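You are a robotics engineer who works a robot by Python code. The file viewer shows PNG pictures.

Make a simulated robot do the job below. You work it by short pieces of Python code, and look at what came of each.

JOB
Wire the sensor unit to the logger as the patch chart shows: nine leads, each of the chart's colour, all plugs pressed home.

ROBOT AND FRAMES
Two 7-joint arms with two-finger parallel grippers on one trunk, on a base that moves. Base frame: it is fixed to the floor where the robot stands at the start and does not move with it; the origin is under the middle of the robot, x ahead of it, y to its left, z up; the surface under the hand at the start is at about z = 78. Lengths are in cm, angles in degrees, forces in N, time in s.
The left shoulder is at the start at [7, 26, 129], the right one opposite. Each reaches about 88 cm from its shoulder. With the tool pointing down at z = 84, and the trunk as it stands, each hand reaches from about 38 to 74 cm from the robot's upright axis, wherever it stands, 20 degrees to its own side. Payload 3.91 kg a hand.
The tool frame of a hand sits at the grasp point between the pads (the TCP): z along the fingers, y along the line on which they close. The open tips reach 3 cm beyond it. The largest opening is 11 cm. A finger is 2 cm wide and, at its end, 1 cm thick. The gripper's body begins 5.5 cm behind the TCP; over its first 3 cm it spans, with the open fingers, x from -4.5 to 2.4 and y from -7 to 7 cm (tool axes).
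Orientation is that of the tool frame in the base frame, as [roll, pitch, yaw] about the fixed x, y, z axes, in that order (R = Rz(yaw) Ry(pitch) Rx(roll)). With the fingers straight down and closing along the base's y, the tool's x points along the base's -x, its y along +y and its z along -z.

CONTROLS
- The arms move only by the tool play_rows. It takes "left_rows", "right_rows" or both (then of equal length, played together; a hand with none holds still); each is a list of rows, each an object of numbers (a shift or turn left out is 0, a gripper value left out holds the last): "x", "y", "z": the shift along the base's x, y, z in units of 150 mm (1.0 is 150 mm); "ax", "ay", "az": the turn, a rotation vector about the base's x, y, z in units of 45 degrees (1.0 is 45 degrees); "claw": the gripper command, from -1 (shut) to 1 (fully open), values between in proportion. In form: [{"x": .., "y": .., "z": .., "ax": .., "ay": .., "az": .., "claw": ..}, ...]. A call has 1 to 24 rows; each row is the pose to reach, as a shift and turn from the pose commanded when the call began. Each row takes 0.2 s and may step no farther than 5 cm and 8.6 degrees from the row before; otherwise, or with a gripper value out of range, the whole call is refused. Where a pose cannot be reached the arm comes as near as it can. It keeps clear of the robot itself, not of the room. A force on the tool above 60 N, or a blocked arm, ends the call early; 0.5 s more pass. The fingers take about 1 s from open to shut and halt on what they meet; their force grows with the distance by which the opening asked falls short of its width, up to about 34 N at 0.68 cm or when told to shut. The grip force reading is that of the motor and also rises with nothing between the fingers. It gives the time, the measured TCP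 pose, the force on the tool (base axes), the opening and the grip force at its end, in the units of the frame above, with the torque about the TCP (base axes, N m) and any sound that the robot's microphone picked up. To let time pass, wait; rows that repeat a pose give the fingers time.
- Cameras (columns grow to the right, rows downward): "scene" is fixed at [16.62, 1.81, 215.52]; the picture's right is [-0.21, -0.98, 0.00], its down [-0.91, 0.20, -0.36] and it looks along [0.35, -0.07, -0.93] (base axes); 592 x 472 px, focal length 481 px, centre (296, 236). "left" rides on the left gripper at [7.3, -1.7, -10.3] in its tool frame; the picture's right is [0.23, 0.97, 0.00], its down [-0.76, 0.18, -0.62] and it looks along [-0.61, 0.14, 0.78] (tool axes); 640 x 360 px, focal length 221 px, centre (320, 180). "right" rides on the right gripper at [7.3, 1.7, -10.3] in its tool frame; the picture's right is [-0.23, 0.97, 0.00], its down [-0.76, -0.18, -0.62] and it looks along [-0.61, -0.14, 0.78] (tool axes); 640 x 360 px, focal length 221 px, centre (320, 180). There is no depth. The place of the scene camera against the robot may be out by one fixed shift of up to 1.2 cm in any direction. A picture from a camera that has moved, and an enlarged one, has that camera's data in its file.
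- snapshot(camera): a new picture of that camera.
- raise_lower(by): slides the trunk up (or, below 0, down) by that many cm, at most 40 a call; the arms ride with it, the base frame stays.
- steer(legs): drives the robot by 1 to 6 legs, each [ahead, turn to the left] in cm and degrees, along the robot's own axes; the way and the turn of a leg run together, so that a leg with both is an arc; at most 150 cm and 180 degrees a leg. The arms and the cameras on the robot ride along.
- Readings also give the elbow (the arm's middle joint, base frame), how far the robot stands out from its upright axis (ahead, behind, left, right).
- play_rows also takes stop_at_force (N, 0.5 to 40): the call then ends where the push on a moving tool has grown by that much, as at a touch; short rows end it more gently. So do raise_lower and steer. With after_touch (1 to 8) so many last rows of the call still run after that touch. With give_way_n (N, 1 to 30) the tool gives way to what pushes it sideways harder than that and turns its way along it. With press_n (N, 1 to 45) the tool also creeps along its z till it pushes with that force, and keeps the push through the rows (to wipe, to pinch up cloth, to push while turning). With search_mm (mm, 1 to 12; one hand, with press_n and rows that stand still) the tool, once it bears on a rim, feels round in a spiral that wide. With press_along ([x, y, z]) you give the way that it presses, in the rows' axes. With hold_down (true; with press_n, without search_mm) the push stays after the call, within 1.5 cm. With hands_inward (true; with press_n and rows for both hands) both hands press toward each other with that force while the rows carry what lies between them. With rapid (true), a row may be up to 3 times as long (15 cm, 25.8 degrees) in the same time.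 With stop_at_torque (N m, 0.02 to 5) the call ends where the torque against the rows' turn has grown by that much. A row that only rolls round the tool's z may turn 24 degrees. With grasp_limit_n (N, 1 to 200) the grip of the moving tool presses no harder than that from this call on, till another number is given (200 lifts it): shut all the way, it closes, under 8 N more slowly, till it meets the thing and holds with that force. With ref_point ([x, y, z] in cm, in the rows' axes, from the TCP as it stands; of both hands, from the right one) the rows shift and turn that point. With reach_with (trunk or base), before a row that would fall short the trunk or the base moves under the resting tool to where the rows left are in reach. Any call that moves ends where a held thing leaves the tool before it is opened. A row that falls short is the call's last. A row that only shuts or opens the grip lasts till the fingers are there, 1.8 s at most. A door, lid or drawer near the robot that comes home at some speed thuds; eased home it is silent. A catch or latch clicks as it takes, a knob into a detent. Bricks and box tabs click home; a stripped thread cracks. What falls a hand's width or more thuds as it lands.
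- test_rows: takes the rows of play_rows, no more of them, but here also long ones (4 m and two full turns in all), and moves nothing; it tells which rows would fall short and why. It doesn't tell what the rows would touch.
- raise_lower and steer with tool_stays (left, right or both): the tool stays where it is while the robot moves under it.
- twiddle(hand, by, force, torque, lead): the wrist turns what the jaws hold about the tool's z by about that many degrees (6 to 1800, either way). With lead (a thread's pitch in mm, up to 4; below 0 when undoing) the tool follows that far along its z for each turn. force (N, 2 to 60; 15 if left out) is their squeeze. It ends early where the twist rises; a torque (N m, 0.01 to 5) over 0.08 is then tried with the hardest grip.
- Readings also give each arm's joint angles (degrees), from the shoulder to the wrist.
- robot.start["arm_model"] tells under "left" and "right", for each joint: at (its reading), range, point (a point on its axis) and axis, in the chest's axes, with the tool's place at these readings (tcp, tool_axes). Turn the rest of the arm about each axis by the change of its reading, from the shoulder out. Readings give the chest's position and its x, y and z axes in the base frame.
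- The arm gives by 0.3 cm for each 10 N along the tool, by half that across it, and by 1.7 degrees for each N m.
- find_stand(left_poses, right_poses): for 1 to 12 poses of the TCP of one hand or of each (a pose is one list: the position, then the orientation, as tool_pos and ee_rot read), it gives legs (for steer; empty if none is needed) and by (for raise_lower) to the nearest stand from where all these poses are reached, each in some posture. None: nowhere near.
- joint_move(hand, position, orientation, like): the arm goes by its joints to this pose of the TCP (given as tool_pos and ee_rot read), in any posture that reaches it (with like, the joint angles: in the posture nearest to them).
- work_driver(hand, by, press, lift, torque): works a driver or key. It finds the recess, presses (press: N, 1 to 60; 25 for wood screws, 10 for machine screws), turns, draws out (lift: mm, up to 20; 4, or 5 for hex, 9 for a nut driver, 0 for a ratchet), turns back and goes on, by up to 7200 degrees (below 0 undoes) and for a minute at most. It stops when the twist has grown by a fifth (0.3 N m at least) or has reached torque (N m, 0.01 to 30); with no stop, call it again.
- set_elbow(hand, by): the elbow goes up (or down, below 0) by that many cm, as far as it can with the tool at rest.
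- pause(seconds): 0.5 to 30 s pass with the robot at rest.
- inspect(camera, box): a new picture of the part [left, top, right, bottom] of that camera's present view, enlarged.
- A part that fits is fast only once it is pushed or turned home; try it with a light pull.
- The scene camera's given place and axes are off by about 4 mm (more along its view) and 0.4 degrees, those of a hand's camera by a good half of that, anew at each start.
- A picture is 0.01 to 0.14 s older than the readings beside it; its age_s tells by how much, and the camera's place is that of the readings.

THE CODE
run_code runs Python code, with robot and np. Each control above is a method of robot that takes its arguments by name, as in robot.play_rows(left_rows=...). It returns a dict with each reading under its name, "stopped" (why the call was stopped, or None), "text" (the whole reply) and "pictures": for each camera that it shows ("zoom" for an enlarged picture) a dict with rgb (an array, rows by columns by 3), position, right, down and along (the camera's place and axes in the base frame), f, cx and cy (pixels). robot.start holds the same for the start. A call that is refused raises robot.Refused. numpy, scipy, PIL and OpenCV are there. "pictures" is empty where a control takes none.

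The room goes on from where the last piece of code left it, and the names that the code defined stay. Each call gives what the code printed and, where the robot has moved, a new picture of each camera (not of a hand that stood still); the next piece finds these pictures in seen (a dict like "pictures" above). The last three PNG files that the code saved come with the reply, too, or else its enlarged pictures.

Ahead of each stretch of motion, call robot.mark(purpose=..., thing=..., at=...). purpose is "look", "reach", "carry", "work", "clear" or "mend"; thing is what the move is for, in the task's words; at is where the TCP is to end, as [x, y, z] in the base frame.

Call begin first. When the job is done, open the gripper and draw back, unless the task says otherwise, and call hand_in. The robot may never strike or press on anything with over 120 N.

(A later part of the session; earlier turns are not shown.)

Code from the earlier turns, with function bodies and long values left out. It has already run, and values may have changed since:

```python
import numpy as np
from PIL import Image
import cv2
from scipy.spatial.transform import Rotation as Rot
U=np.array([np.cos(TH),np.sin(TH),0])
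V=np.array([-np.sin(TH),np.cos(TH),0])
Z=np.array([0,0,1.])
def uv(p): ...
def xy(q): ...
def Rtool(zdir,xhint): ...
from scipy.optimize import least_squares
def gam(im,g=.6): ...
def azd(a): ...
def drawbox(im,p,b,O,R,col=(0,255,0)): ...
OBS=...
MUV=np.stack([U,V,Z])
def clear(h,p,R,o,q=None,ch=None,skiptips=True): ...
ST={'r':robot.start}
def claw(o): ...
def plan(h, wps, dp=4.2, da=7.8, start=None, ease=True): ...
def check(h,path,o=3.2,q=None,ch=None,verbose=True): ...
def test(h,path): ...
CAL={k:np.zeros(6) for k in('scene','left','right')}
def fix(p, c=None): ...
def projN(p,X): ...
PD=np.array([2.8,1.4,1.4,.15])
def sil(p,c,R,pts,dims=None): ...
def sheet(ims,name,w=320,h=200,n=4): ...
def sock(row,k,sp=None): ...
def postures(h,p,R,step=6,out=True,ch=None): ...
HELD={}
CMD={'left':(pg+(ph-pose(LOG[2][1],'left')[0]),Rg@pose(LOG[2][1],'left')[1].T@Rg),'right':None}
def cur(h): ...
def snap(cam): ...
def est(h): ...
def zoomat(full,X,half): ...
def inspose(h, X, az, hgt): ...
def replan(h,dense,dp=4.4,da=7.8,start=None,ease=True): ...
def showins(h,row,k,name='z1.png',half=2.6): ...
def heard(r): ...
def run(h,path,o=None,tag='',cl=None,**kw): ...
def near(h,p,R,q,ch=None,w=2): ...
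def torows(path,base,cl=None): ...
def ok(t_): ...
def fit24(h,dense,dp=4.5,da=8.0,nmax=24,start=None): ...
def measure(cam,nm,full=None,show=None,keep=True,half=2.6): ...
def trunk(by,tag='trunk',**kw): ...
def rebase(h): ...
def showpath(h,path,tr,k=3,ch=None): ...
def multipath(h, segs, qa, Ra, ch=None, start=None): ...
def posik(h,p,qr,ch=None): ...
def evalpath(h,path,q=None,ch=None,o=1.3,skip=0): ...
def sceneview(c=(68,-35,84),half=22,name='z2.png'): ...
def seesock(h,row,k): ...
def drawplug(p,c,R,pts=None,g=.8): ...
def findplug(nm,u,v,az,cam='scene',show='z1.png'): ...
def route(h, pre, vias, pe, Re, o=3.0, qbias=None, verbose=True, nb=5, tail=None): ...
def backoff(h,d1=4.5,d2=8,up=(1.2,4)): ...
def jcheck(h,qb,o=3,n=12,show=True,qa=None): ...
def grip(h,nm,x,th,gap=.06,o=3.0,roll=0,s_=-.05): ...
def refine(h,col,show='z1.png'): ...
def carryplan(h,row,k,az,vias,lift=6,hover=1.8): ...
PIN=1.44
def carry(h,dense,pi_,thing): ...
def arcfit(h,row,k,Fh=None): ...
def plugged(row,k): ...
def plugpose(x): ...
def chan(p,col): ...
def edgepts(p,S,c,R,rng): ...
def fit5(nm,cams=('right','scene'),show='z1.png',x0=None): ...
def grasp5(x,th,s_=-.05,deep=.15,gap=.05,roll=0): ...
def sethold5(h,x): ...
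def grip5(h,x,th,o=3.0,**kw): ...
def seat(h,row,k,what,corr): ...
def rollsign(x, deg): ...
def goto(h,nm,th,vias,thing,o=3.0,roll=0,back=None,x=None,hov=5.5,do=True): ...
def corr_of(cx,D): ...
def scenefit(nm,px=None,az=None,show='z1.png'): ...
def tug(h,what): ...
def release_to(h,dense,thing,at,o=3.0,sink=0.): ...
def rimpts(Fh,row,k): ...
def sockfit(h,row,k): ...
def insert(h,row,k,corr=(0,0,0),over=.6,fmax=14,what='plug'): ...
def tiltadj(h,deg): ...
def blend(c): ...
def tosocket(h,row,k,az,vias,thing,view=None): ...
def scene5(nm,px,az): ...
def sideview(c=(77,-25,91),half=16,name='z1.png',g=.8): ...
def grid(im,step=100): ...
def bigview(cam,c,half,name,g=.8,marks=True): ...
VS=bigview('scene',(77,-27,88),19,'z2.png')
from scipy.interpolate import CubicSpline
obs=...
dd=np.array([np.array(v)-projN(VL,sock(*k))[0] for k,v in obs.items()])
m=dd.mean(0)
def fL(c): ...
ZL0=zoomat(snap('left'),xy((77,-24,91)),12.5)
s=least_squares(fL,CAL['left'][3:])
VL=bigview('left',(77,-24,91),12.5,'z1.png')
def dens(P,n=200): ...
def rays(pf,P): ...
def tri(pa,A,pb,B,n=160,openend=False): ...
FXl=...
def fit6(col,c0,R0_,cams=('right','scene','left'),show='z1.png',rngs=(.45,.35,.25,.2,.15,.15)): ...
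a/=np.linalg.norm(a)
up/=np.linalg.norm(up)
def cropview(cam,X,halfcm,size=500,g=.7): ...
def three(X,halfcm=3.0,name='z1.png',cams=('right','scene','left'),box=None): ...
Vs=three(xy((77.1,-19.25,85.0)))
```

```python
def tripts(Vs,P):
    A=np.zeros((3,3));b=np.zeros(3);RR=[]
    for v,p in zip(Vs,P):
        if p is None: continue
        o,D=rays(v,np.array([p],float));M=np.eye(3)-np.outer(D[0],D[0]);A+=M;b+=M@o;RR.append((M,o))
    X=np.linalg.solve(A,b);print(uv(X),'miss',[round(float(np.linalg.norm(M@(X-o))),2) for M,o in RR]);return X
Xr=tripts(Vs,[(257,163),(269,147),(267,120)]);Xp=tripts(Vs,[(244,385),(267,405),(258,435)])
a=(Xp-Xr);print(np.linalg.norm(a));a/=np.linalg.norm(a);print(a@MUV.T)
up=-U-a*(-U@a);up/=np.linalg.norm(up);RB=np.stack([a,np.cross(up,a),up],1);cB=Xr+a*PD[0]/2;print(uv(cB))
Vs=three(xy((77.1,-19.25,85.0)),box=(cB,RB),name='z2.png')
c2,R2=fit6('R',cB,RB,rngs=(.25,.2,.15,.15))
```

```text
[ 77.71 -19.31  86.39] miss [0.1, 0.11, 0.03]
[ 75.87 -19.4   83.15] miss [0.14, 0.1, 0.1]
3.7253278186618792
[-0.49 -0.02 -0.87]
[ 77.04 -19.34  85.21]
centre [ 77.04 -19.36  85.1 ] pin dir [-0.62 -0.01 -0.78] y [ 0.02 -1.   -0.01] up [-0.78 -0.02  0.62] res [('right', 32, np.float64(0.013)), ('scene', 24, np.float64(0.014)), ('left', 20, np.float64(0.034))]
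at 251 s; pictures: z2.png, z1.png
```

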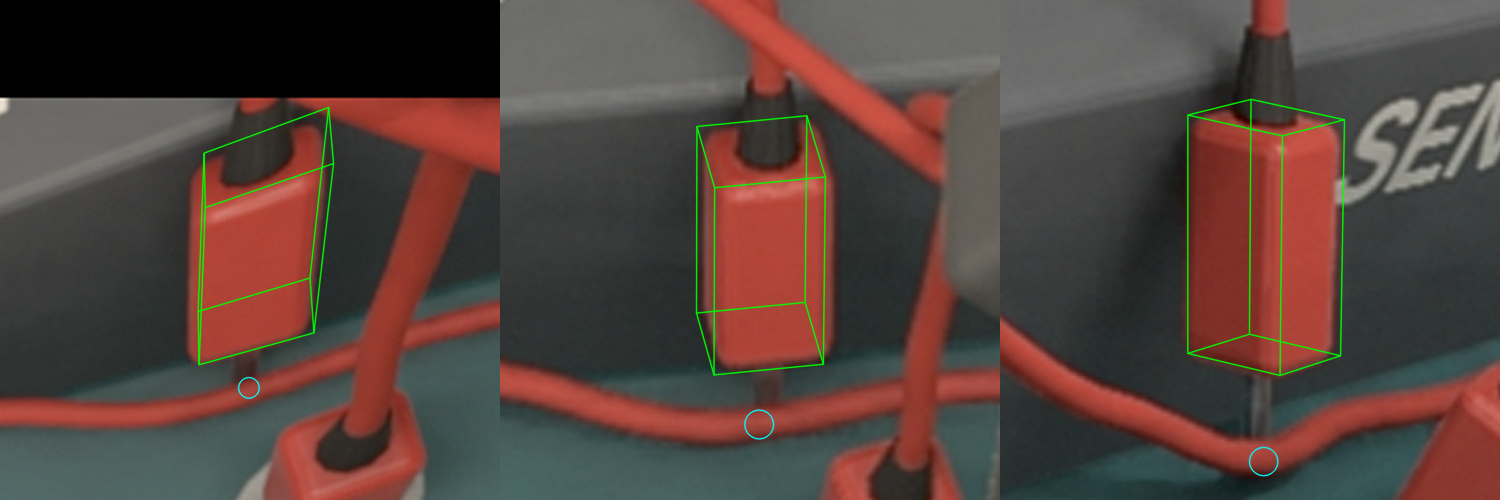

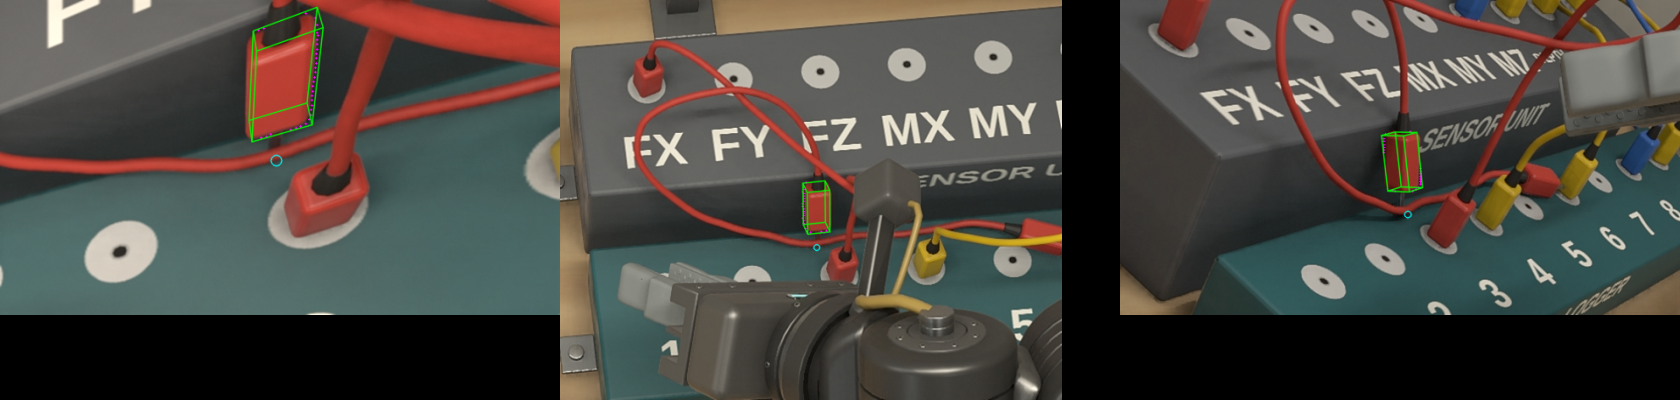

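```python
h='right'
def graspcr(c,Rp,th,s_=-.05,deep=.15,roll=0):
    a=Rp[:,0];up=Rp[:,2];t=np.radians(th);R=Rtool(-up*np.cos(t)+a*np.sin(t),-a)
    if roll: R=Rot.from_rotvec(a*np.radians(roll)).as_matrix()@R
    return c+a*s_-up*deep-R[:,2]*3,R
def sethold6(h,cw,Rp):
    p,R=est(h);c=R.T@(cw-p);c[1]=0;a=R.T@Rp[:,0];a[1]=0;a/=np.linalg.norm(a);up=np.cross(a,[0,1,0]);up*=np.sign(up@(R.T@Rp[:,2]))
    HELD[h]=(c,np.stack([a,np.cross(up,a),up],1));print('held c',c,'tilt',np.degrees(np.arctan2(a[2],-a[0])).round(1))
def tipp(t,R): return (xy(t)-R[:,2]*3,R)
cB=xy((77.04,-19.35,85.16));print(OBS['sensor'])
pg,Rg=graspcr(cB,RB,29);print(uv(pg),Rg[:,2]@MUV.T,'tip',uv(pg+Rg[:,2]*3),clear(h,pg,Rg,2.8))
for x in postures(h,pg,Rg,10,out=False)[:6]: print(np.round(x[0]).astype(int),np.round(x[1]),round(x[2]))
tail=[tipp(t,Rg) for t in [(79.1,-19.35,95.5),(79.0,-19.35,93.2),(78.3,-19.35,90.8),(77.1,-19.35,88.0)]]
dense=route(h,[],[xy((70,-13,102))],*tipp((78.8,-19.35,98.5),Rg),o=2.8)
path=replan(h,dense,3.5,7.5,ease=False)
path2=plan(h,tail,dp=1.6,start=path[-1]);full=path+path2;check(h,full,2.8);t_=test(h,full)
print([uv(p+R[:,2]*3).round(1).tolist() for p,R in full])
```

```text
((78.4, 88.1), (-56.0, -5.9), (70, 86.65))
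[ 75.63 -19.28  87.69] [ 0.52 -0.02 -0.85] tip [ 77.2  -19.35  85.13] (np.float64(0.3509291058935844), 'sensor')
[ 17  40 -30  86 -33 -65 -82] [ 50. -43. 112.] 50
[ 14  36 -23  86 -29 -67 -92] [ 48. -43. 110.] 48
[  11   33  -18   87  -23  -68 -102] [ 46. -42. 109.] 47
[ 22  43 -38  85 -37 -62 -72] [ 52. -44. 114.] 47
[  10   30  -13   87  -17  -69 -112] [ 45. -41. 108.] 46
[   8   26  -10   87  -10  -70 -122] [ 43. -40. 107.] 45
turn cost 34 rows 6 margin 1 err 0.0 elbow v -48 z 119 clear 9.4 pS2 [ 48  52 -55  97 -81 -54 -25]
joint cost 36 rows 8 margin 1 err 0.0 elbow v -49 z 107 clear 9.4 pS2 [ 23  12  27  96 -83 -95 -92]
joint cost 36 rows 8 margin 1 err 0.0 elbow v -49 z 107 clear 9.4 pS2 [ 23  12  27  96 -83 -95 -92]
joint cost 35 rows 7 margin 1 err 0.0 elbow v -49 z 107 clear 9.4 pS2 [ 23  12  27  96 -83 -95 -92]
joint cost 31 rows 7 margin 4 err 0.0 elbow v -50 z 119 clear 9.4 pS2 [ 49  52 -56  97 -80 -54 -25]
joint cost 31 rows 7 margin 3 err 0.0 elbow v -50 z 119 clear 9.4 pS2 [ 48  52 -54  97 -81 -54 -25]
rows 14 clear 1.8 sensor @13 ikerr 0.01 margins [ 90  73  84  25   4  59 106] qend [ 39  50 -63  89 -50 -56 -44] elbow end [ 58. -43. 120.] min v -50.0 min z 120.0
test: every row is in reach
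[[68.9, -8.8, 99.3], [71.2, -11.2, 99.9], [73.6, -13.7, 99.7], [75.6, -15.9, 99.4], [77.3, -17.7, 99.0], [78.8, -19.4, 98.5], [78.9, -19.4, 97.6], [79.1, -19.4, 96.0], [79.1, -19.4, 94.4], [78.9, -19.4, 92.8], [78.5, -19.4, 91.3], [77.9, -19.4, 89.8], [77.4, -19.4, 88.5], [77.1, -19.4, 88.0]]
at 251 s; pictures: scene
```

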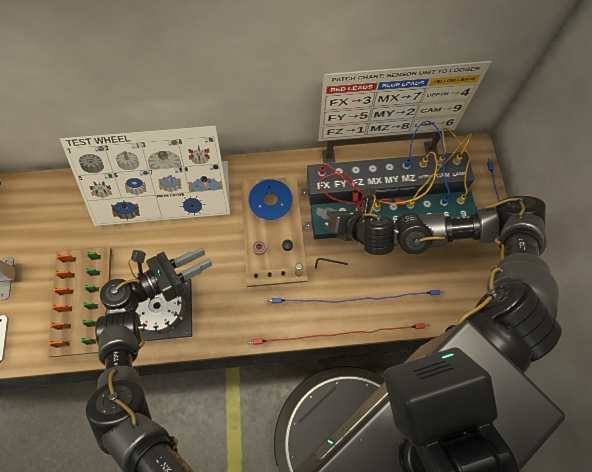

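```python
def Rap(az,pitch,roll=0):
    d=azd(az)*np.cos(np.radians(pitch))-Z*np.sin(np.radians(pitch));R=Rtool(d,Z if pitch<89 else azd(az))
    return Rot.from_rotvec(d*np.radians(roll)).as_matrix()@R
p0,R0_=cur(h);print(R0_[:,2]@MUV.T,R0_[:,0]@MUV.T,np.degrees(Rot.from_matrix(Rap(0,58)@Rg.T).magnitude()))
wps=[tipp((73.5,-13.5,100.5),Rap(35,42)),tipp((78.6,-19.0,99),Rap(10,48)),tipp((79.1,-19.35,95.8),Rap(4,52)),tipp((79.0,-19.35,93.2),Rap(0,55)),tipp((78.3,-19.35,90.8),Rg),tipp((77.1,-19.35,88.0),Rg)]
pa=plan(h,wps[:3],dp=3.2,da=7.5,ease=False);pb=plan(h,wps[3:],dp=1.3,start=pa[-1]);full=pa+pb;check(h,full,2.8);t_=test(h,full)
print([uv(p+R[:,2]*3).round(1).tolist() for p,R in full])
mg=evalpath(h,full)[0]
if ok(t_) and mg>8:
    robot.mark(purpose='mend',thing='red plug pulled out of FY',at=pg.tolist())
    r=run(h,full,tag='over')
    VL=bigview('left',(77,-22,91),12.5,'z1.png',marks=False);Vs=three(cB,box=(cB,RB),name='z2.png')
```

```text
[ 0.61  0.49 -0.62] [ 0.77 -0.2   0.6 ] 1.6415522869806745
rows 18 clear 1.8 sensor @17 ikerr 0.02 margins [89 72 89 25 26 54 85] qend [ 34  49 -55  89 -50 -58 -49] elbow end [ 57. -44. 119.] min v -52.0 min z 119.0
test: every row is in reach
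[[68.2, -8.1, 99.0], [69.4, -9.4, 99.7], [70.6, -10.6, 100.1], [71.8, -11.9, 100.4], [73.1, -13.1, 100.5], [74.6, -14.7, 100.4], [76.2, -16.6, 100.1], [77.7, -18.2, 99.6], [78.7, -19.1, 98.8], [79.1, -19.4, 95.8], [79.1, -19.4, 95.1], [79.0, -19.4, 93.9], [78.9, -19.3, 92.7], [78.6, -19.3, 91.5], [78.2, -19.3, 90.4], [77.7, -19.3, 89.3], [77.3, -19.3, 88.4], [77.1, -19.4, 88.0]]
over right t 254.5 uv [ 76.27 -20.01  90.23] F [1.3, 0.5, 0.2] open 2.07 grip 0.1 q [ 33  50 -54  88 -46 -57 -53] elb [ 56. -44. 119.] chestz 139.93
  off target by [ 0.74 -0.72 -0.33] 0.6
at 255 s; pictures: scene, right, z1.png, z2.png
```

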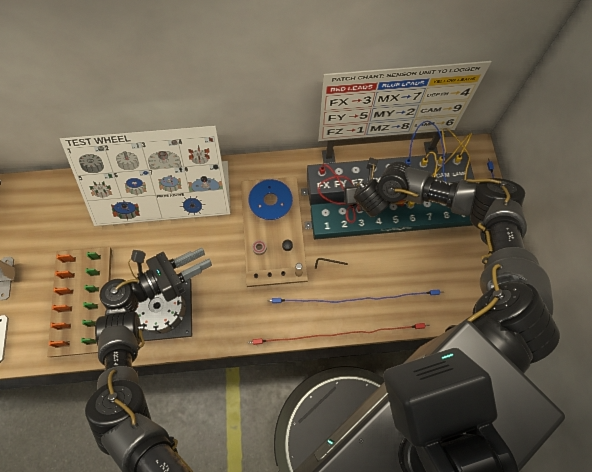

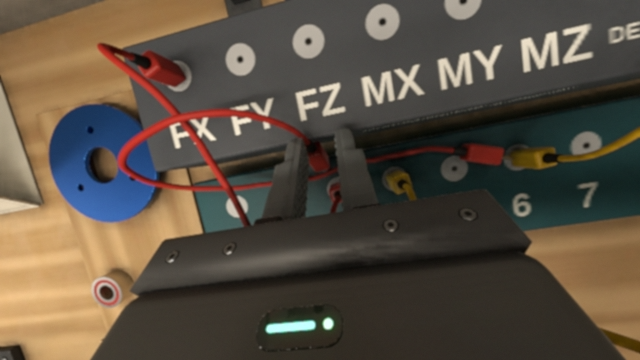

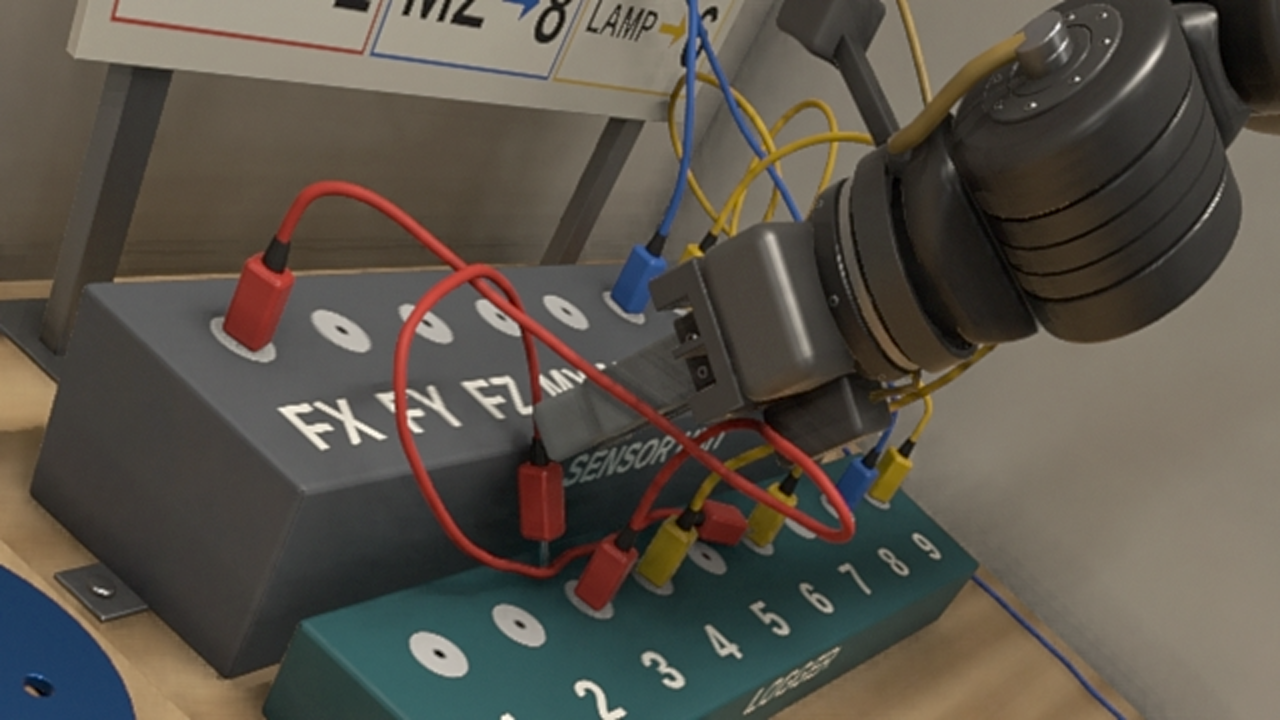

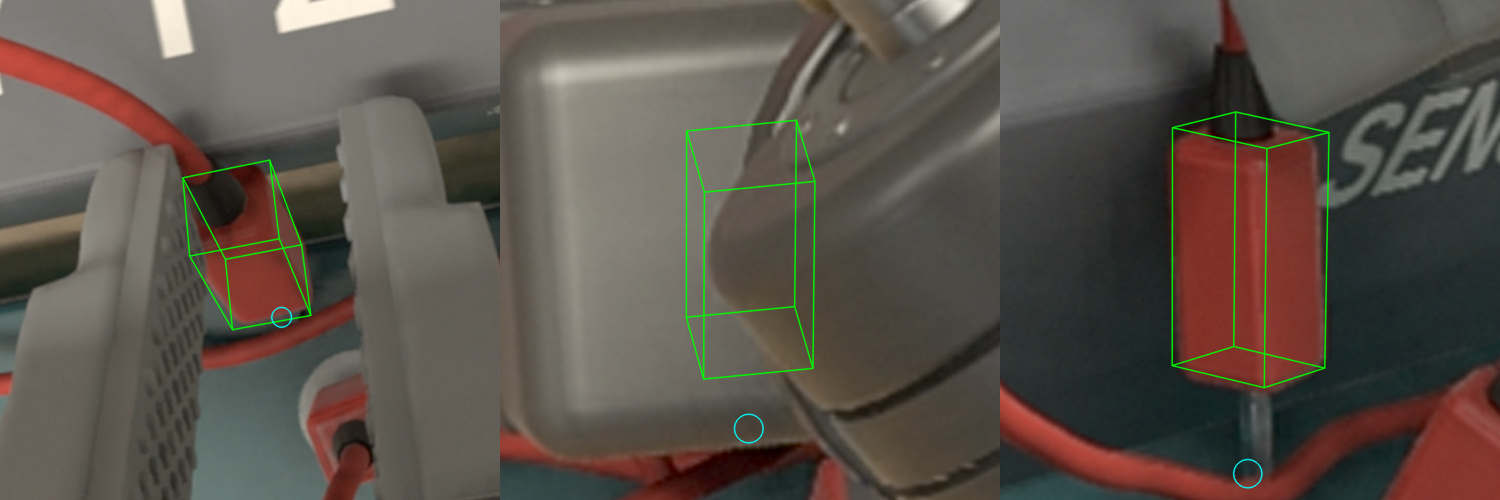

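```python
print(ST['r']['text'])
print('est',uv(est(h)[0]),'cmd',uv(cur(h)[0]))
c2,R2=fit6('R',cB,RB,cams=('right','left'),rngs=(.2,.15,.15,.12))
Vs=three(cB,halfcm=2.2,box=(c2,R2),name='z2.png',cams=('right','left'))
```

```text
clock: 254.5
left_tool_pos: [56.22, 18.59, 106.2]
left_ee_rot: [113.5, -69.0, -2.9]
left_contact_force: [-0.4, -0.1, 0.2]
left_ft_torque: [0.0, -0.01, -0.02]
left_opening: 2.96
left_finger_force: 0.1
left_joint angles: [66.0, 14.8, -112.9, 40.8, 26.5, 68.0, -78.1]
left_elbow: [23.28, 33.41, 123.61]
right_tool_pos: [73.47, -28.64, 90.23]
right_ee_rot: [178.9, -31.3, -6.0]
right_contact_force: [1.3, 0.5, 0.2]
right_ft_torque: [-0.03, 0.02, 0.01]
right_opening: 2.07
right_finger_force: 0.1
right_joint angles: [33.1, 49.7, -54.0, 87.5, -46.4, -56.7, -52.8]
right_elbow: [50.44, -50.45, 119.08]
right joints allow a turn about the tool's z of: [350.0, -170.0]
trunk travel left (down, up): [-91.1, 2.9]
robot x, y, heading: [4.84, -15.47, 29.5]
stands out: [70.0, 28.4, 40.8, 61.3]
chest position: [4.58, -15.37, 139.93]
chest axes: [[0.8698, 0.4935, -0.0003], [-0.4935, 0.8698, 0.0001], [0.0003, 0.0001, 1.0]]
stops so far: 1, the hardest at 62 N
est [ 76.26 -20.    90.15] cmd [ 75.54 -19.28  90.56]
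centre [ 77.08 -19.35  85.35] pin dir [-0.51 -0.13 -0.85] y [ 0.04 -0.99  0.12] up [-0.86  0.03  0.51] res [('right', 29, np.float64(0.007)), ('left', 16, np.float64(0.012))]
at 255 s; pictures: z1.png, z2.png
```

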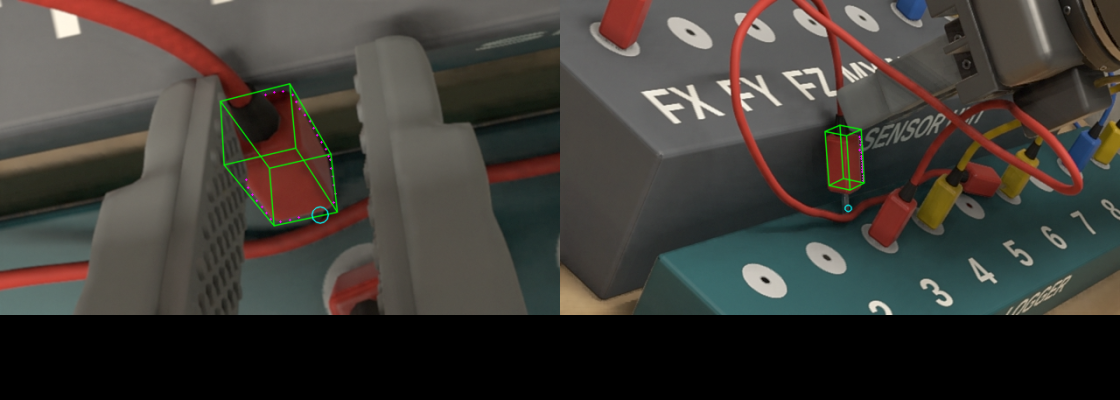

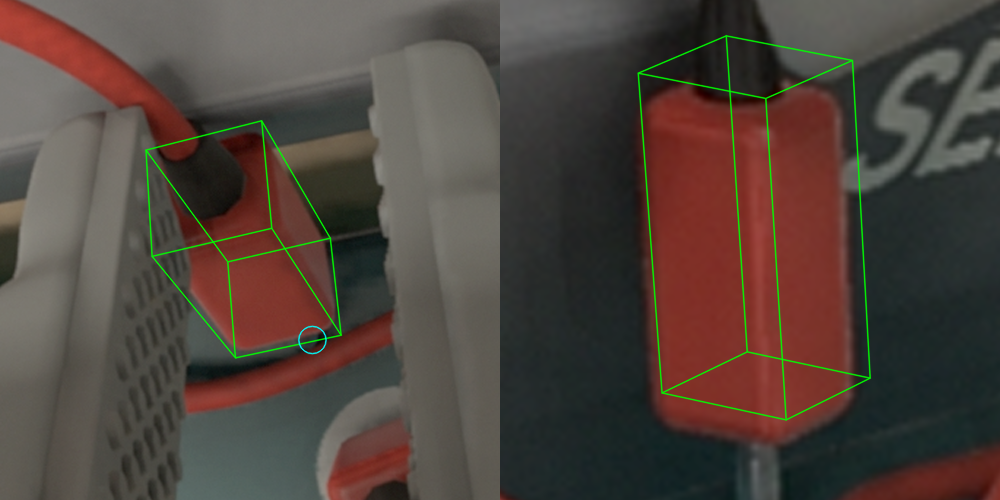

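```python
CMD[h]=est(h)
cB=xy((77.04,-19.37,85.12));pg,Rg=graspcr(cB,RB,29,deep=.12)
path=[tipp(t,Rg) for t in[(77.45,-19.7,87.8),(77.1,-19.4,87.75),(76.95,-19.37,87.5),(76.9,-19.37,86.8),(76.95,-19.37,86.0),(77.08,-19.37,85.4)]]+[(pg,Rg)]
check(h,path,2.8);t_=test(h,path);assert ok(t_)
r=run(h,path+[(pg,Rg)]*3,cl=[claw(2.8)]*(len(path)+1)+[-1,-1],tag='grip');sethold6(h,cB,RB)
refine(h,'R',show='z3.png')
VL=bigview('left',(77,-22,91),12.5,'z1.png',marks=False)
```

```text
rows 7 clear 0.4 pL3 @6 ikerr 0.01 margins [ 99  71  90  55  35  56 116] qend [ 33  48 -57  85 -41 -57 -56] elbow end [ 56. -43. 118.] min v -44.0 min z 118.0
test: every row is in reach
grip right t 257.0 uv [ 75.66 -19.38  87.59] F [-0.8, -0.1, -0.7] open 1.3 grip 34.4 q [ 33  48 -57  84 -40 -57 -56] elb [ 56. -43. 118.] chestz 139.93
held c [-0.09  0.    2.89] tilt 29.1
edges [(1, -0.35, np.float64(-0.03)), (1, -0.25, np.float64(-0.03)), (1, 0.25, np.float64(-0.03)), (1, 0.35, np.float64(-0.18)), (-1, -0.42, np.float64(0.05)), (-1, 0.42, np.float64(0.06))]
shift along -0.03 up -0.04 (size 0.01) c [-0.05  0.    2.91]
at 257 s; pictures: scene, right, z3.png, z1.png
```

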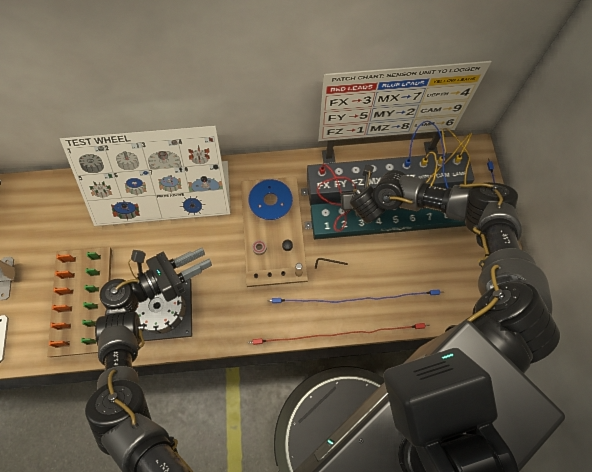

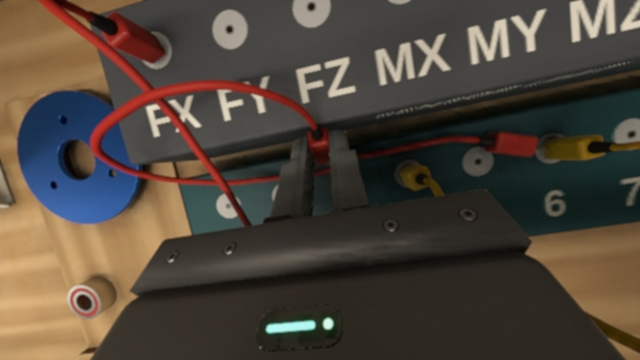

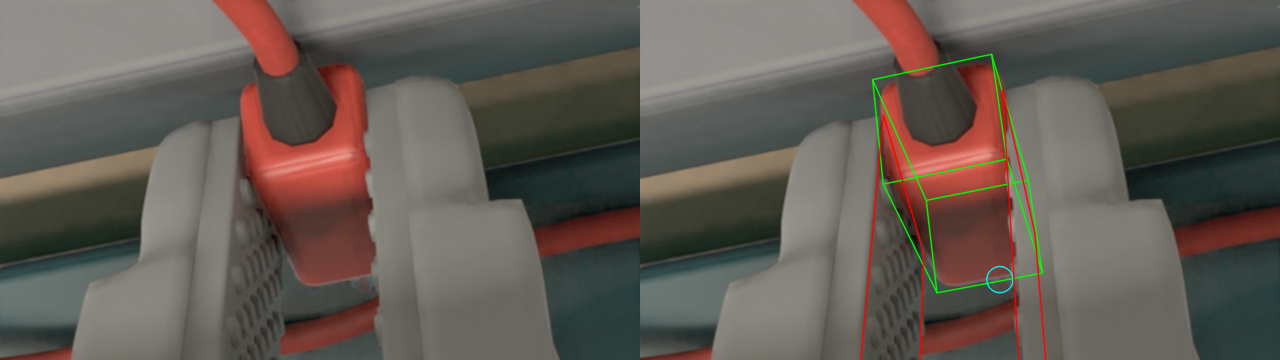

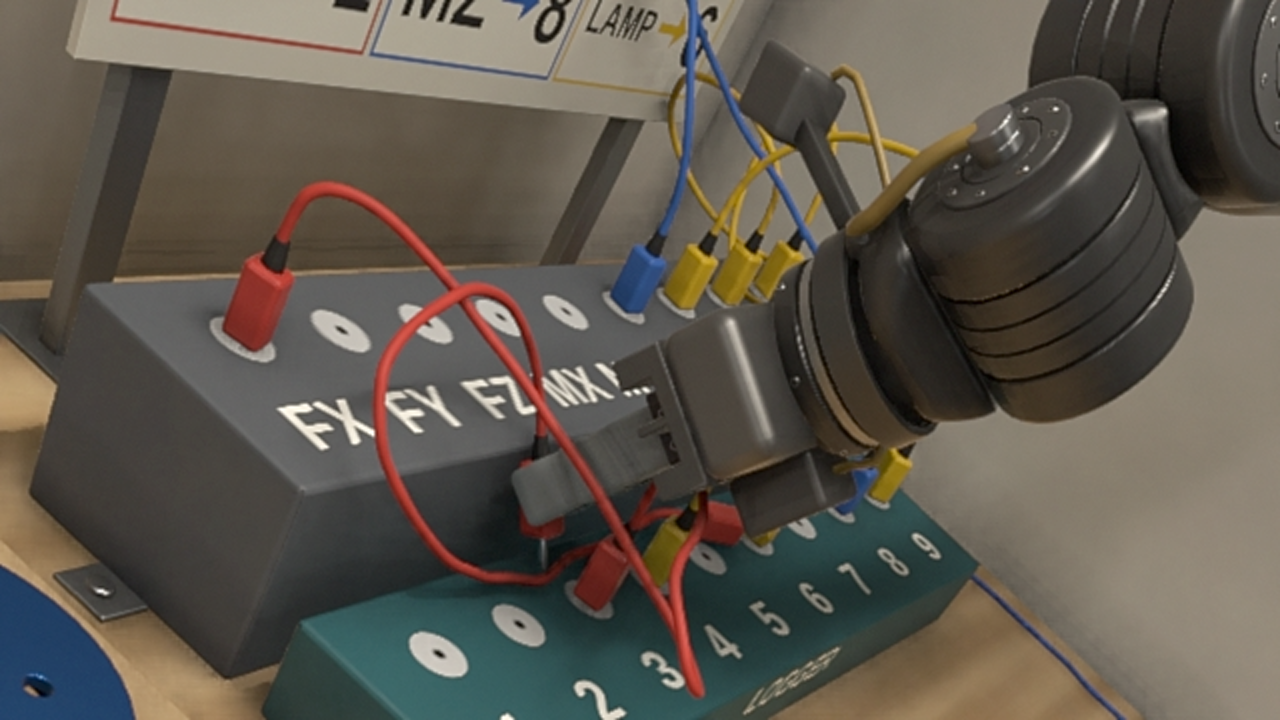

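```python
pi_,Ri=inspose(h,sock('S',2),8,PIN+1.8);print('seat clear',clear(h,*inspose(h,sock('S',2),8,0),1.3),uv(pi_+Ri[:,2]*3))
wps=[tipp((76.6,-19.37,87.6),Rg),tipp((77.6,-18.7,91.6),Rap(2,50)),tipp((81.6,-16.8,92.2),Rap(6,37)),(pi_,Ri)]
path=plan(h,wps,dp=2.4,da=6);check(h,path,1.3);t_=test(h,path);assert ok(t_)
c,Rp=HELD[h];print([uv(p+R@(c+Rp[:,0]*(PD[0]/2+PIN))).round(1).tolist() for p,R in path])
robot.mark(purpose='mend',thing='red plug back to sensor socket FY',at=pi_.tolist())
r=run(h,path,tag='carry')
refine(h,'R',show='z3.png');cr=blend(sockfit(h,'S',2));print(cr);showins(h,'S',2,'z2.png')
VL=bigview('left',(78,-20,91),12.5,'z1.png',marks=False)
```

```text
seat clear (np.float64(-0.2096987057990649), 'pS2') [ 85.3  -15.38  91.16]
rows 8 clear -0.2 pS2 @7 ikerr 0.02 margins [99 71 52 46 37 50 86] qend [ 46  48 -95  81  24 -56 -86] elbow end [ 58. -41. 120.] min v -46.0 min z 118.0
test: every row is in reach
[[75.3, -19.5, 84.0], [75.4, -19.3, 86.4], [76.2, -18.9, 88.7], [77.6, -18.3, 89.2], [79.8, -17.3, 89.3], [82.3, -16.4, 89.3], [84.4, -15.7, 88.7], [85.2, -15.4, 88.4]]
carry right t 259.1 uv [ 82.72 -15.81  92.61] F [-0.6, -0.9, -1.1] open 1.3 grip 34.2 q [ 45  48 -94  81  24 -56 -86] elb [ 58. -41. 120.] chestz 139.93
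edges [(1, -0.35, np.float64(0.01)), (1, -0.25, np.float64(0.01)), (1, 0.25, np.float64(0.01)), (1, 0.35, np.float64(-0.16)), (-1, -0.42, np.float64(-0.01)), (-1, 0.42, np.float64(0.01))]
shift along -0.00 up -0.00 (size -0.00) c [-0.05  0.    2.91]
  socket S2 seen - model [ 0.11  0.11 -0.04  1.1 ] from [(1, 19), (2, 24), (3, 35), (4, 45)]
[0.03 0.07 0.02]
tip - socket [-0.02 -0.07  1.79] axis [-0.  0. -1.]
at 259 s; pictures: scene, right, z3.png, z2.png, z1.png
```

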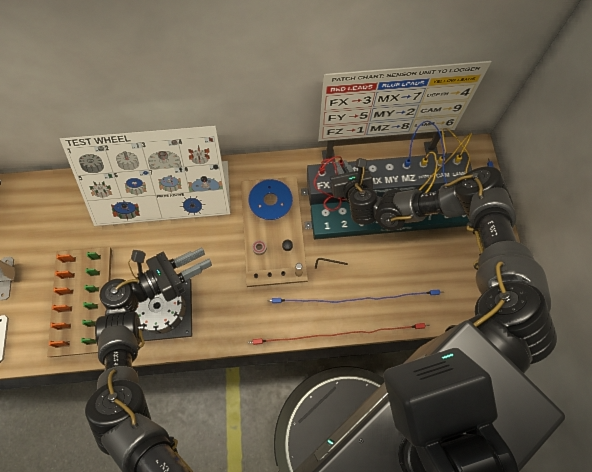

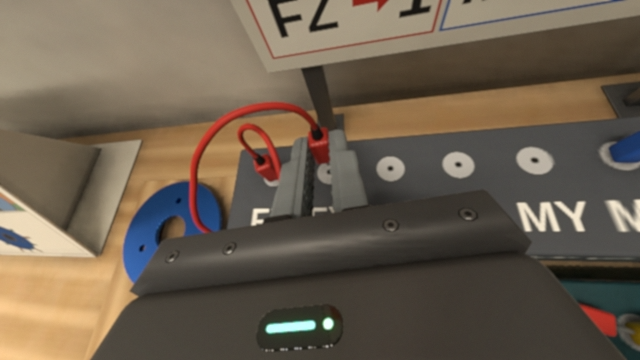

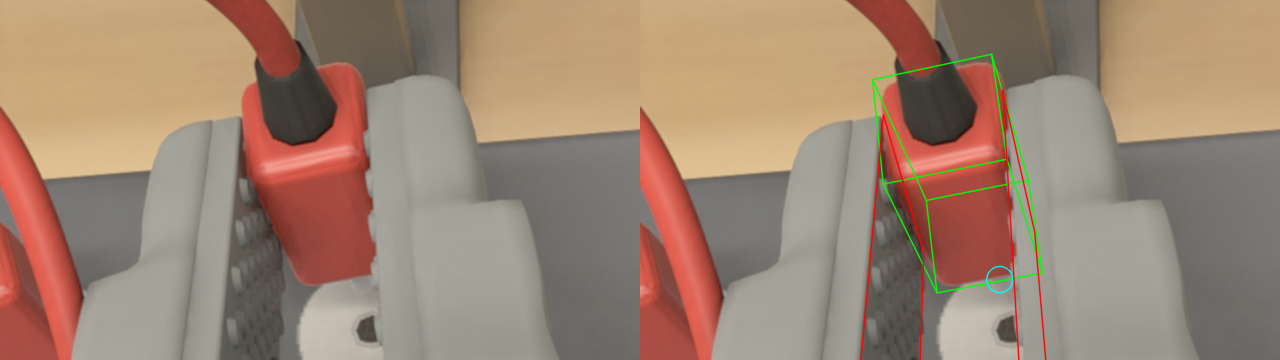

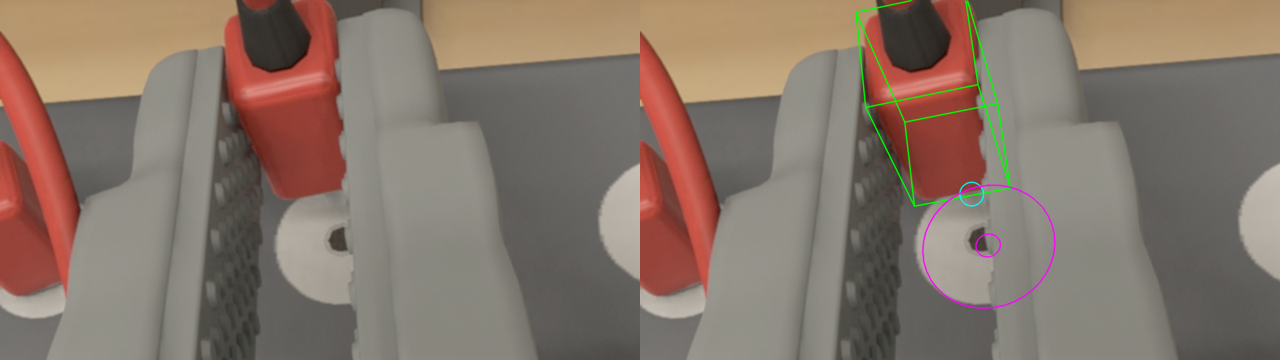

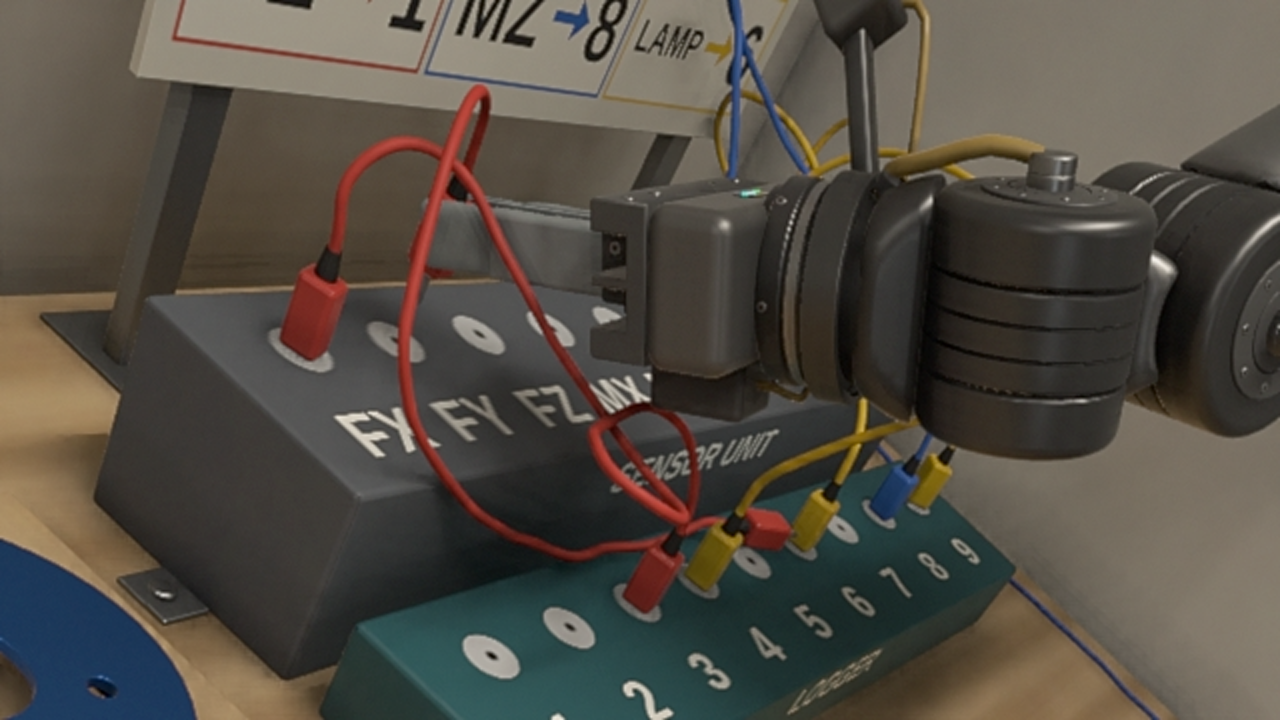

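```python
OBS.pop('pL5',None)
okk=seat(h,'S',2,'red plug',cr);print(okk)
VL=bigview('left',(78,-20,91),12.5,'z1.png',marks=False);VS=bigview('scene',(77,-27,88),19,'z2.png',marks=False)
```

```text
insert right t 262.5 uv [ 82.75 -15.61  89.48] F [-1.0, -0.7, 3.9] open 1.3 grip 33.6 q [ 43  44 -95  73  26 -53 -85] elb [ 57. -40. 119.] chestz 139.94
  STOPPED: stopped in row 12 (right hand): the force on the tool changed by as much as was asked; the commanded pose now lies on the row's line, as far along as the tool got
   ['heard: snap']
  off target by [ 0.01 -0.01  0.67] 0.8
   []
tip [ 0.03  0.09 -1.28] torque [-0.05, -0.14, -0.02]
tug right t 263.5 uv [ 82.7  -15.77  89.63] F [-1.1, 1.9, -6.2] open 1.3 grip 33.8 q [ 43  45 -94  74  24 -53 -85] elb [ 58. -40. 118.] chestz 139.98
  rose by 0.22 asked 0.41
True
at 264 s; pictures: scene, right, z1.png, z2.png
```

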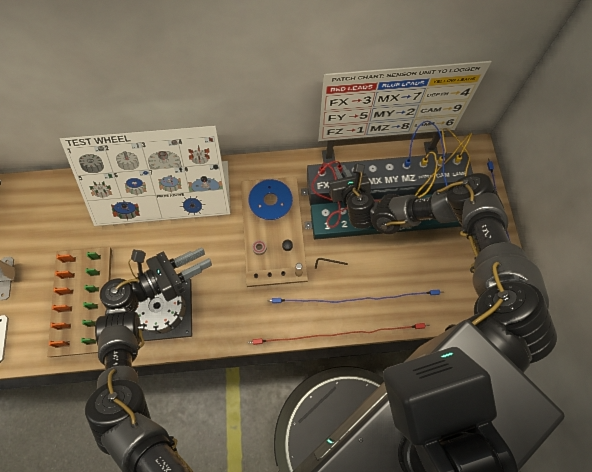

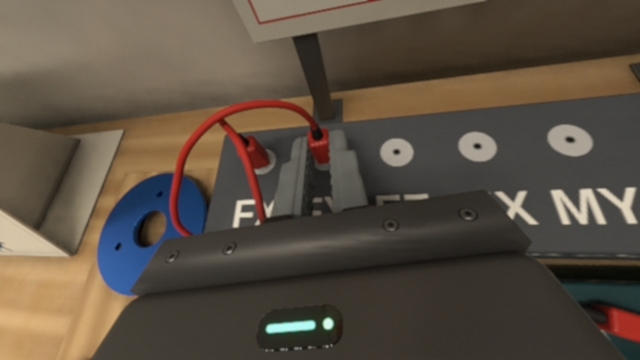

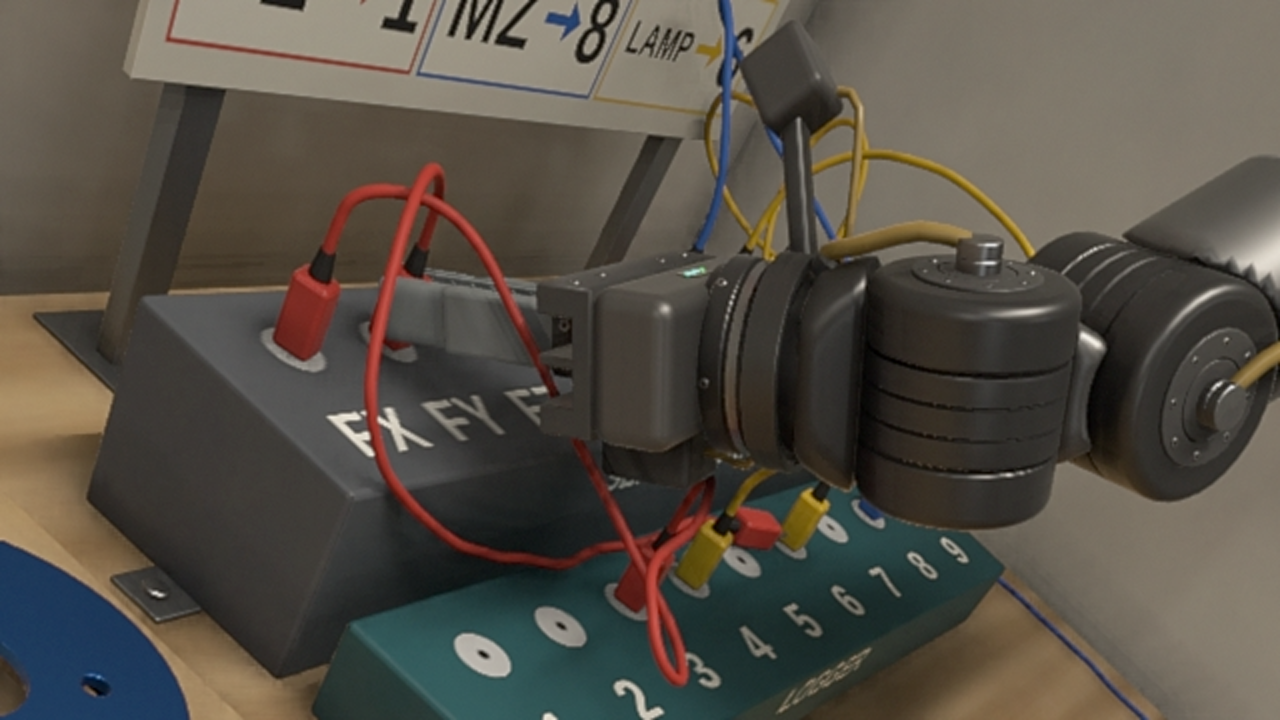

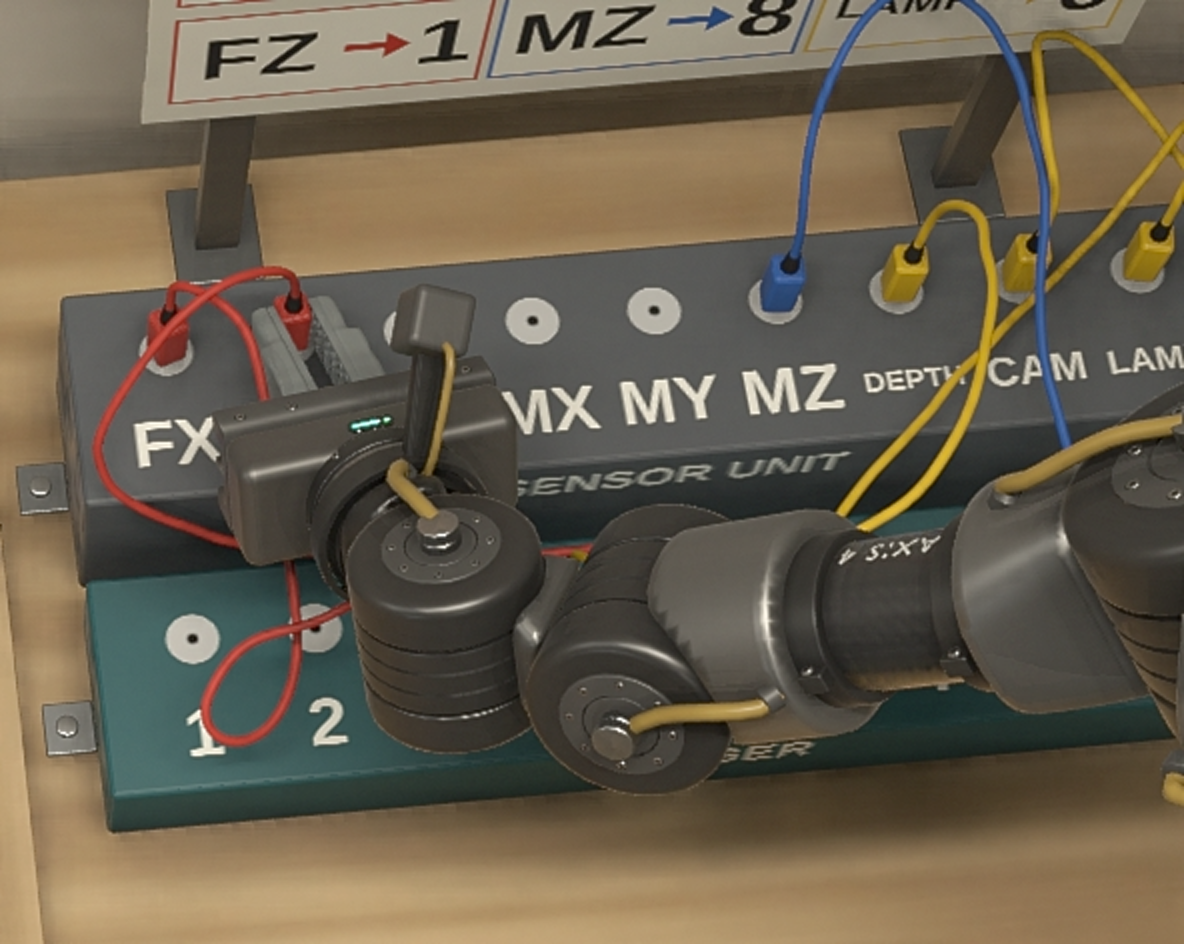

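```python
def letgo(h,wps,thing,at,o=2.8,purpose='reach',dp=2.6,da=6,**kw):
    pe,Re=est(h);path=plan(h,wps,dp=dp,da=da,start=(pe,Re));f=ST['r'][h+'_contact_force'][2];z=-.1 if f<-6 else 0
    path=[(pe+Z*z,Re)]*2+path;check(h,path[3:],o);t_=test(h,path);assert ok(t_) and len(path)<=24
    robot.mark(purpose=purpose,thing=thing,at=list(map(float,at)))
    return run(h,path,cl=[claw(o)]*len(path),tag='letgo',**kw)
pe,Re=est(h);zb=-Re[:,2]
wps=[(pe+zb*3+Z*.3,Re),(pe+zb*7+Z*1.2-V*1.5,Re),(pe+zb*9.5+Z*5-V*4.5,Re)]
print([uv(p+R[:,2]*3) for p,R in wps])
r=letgo(h,wps,'red plug pulled out of logger socket 5',xy((75.1,-32,86)),purpose='mend')
VL=bigview('left',(78,-22,92),13.5,'z1.png',marks=False);VS=bigview('scene',(77,-27,88),19,'z2.png',marks=False)
```

```text
[array([ 82.73, -15.71,  90.05]), array([ 79.28, -17.7 ,  92.92]), array([ 77.13, -21.01,  97.96])]
rows 6 clear 1.9 pS2 @0 ikerr 0.01 margins [110  71  37  36  28  47  64] qend [  49   59 -110  108   56  -68 -108] elbow end [ 58. -47. 125.] min v -47.0 min z 120.0
test: every row is in reach
letgo right t 265.7 uv [ 74.48 -21.51  99.27] F [1.3, 0.0, -0.2] open 2.76 grip 0.0 q [  48   60 -107  108   51  -68 -106] elb [ 58. -48. 125.] chestz 139.98
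at 266 s; pictures: scene, right, z1.png, z2.png
```

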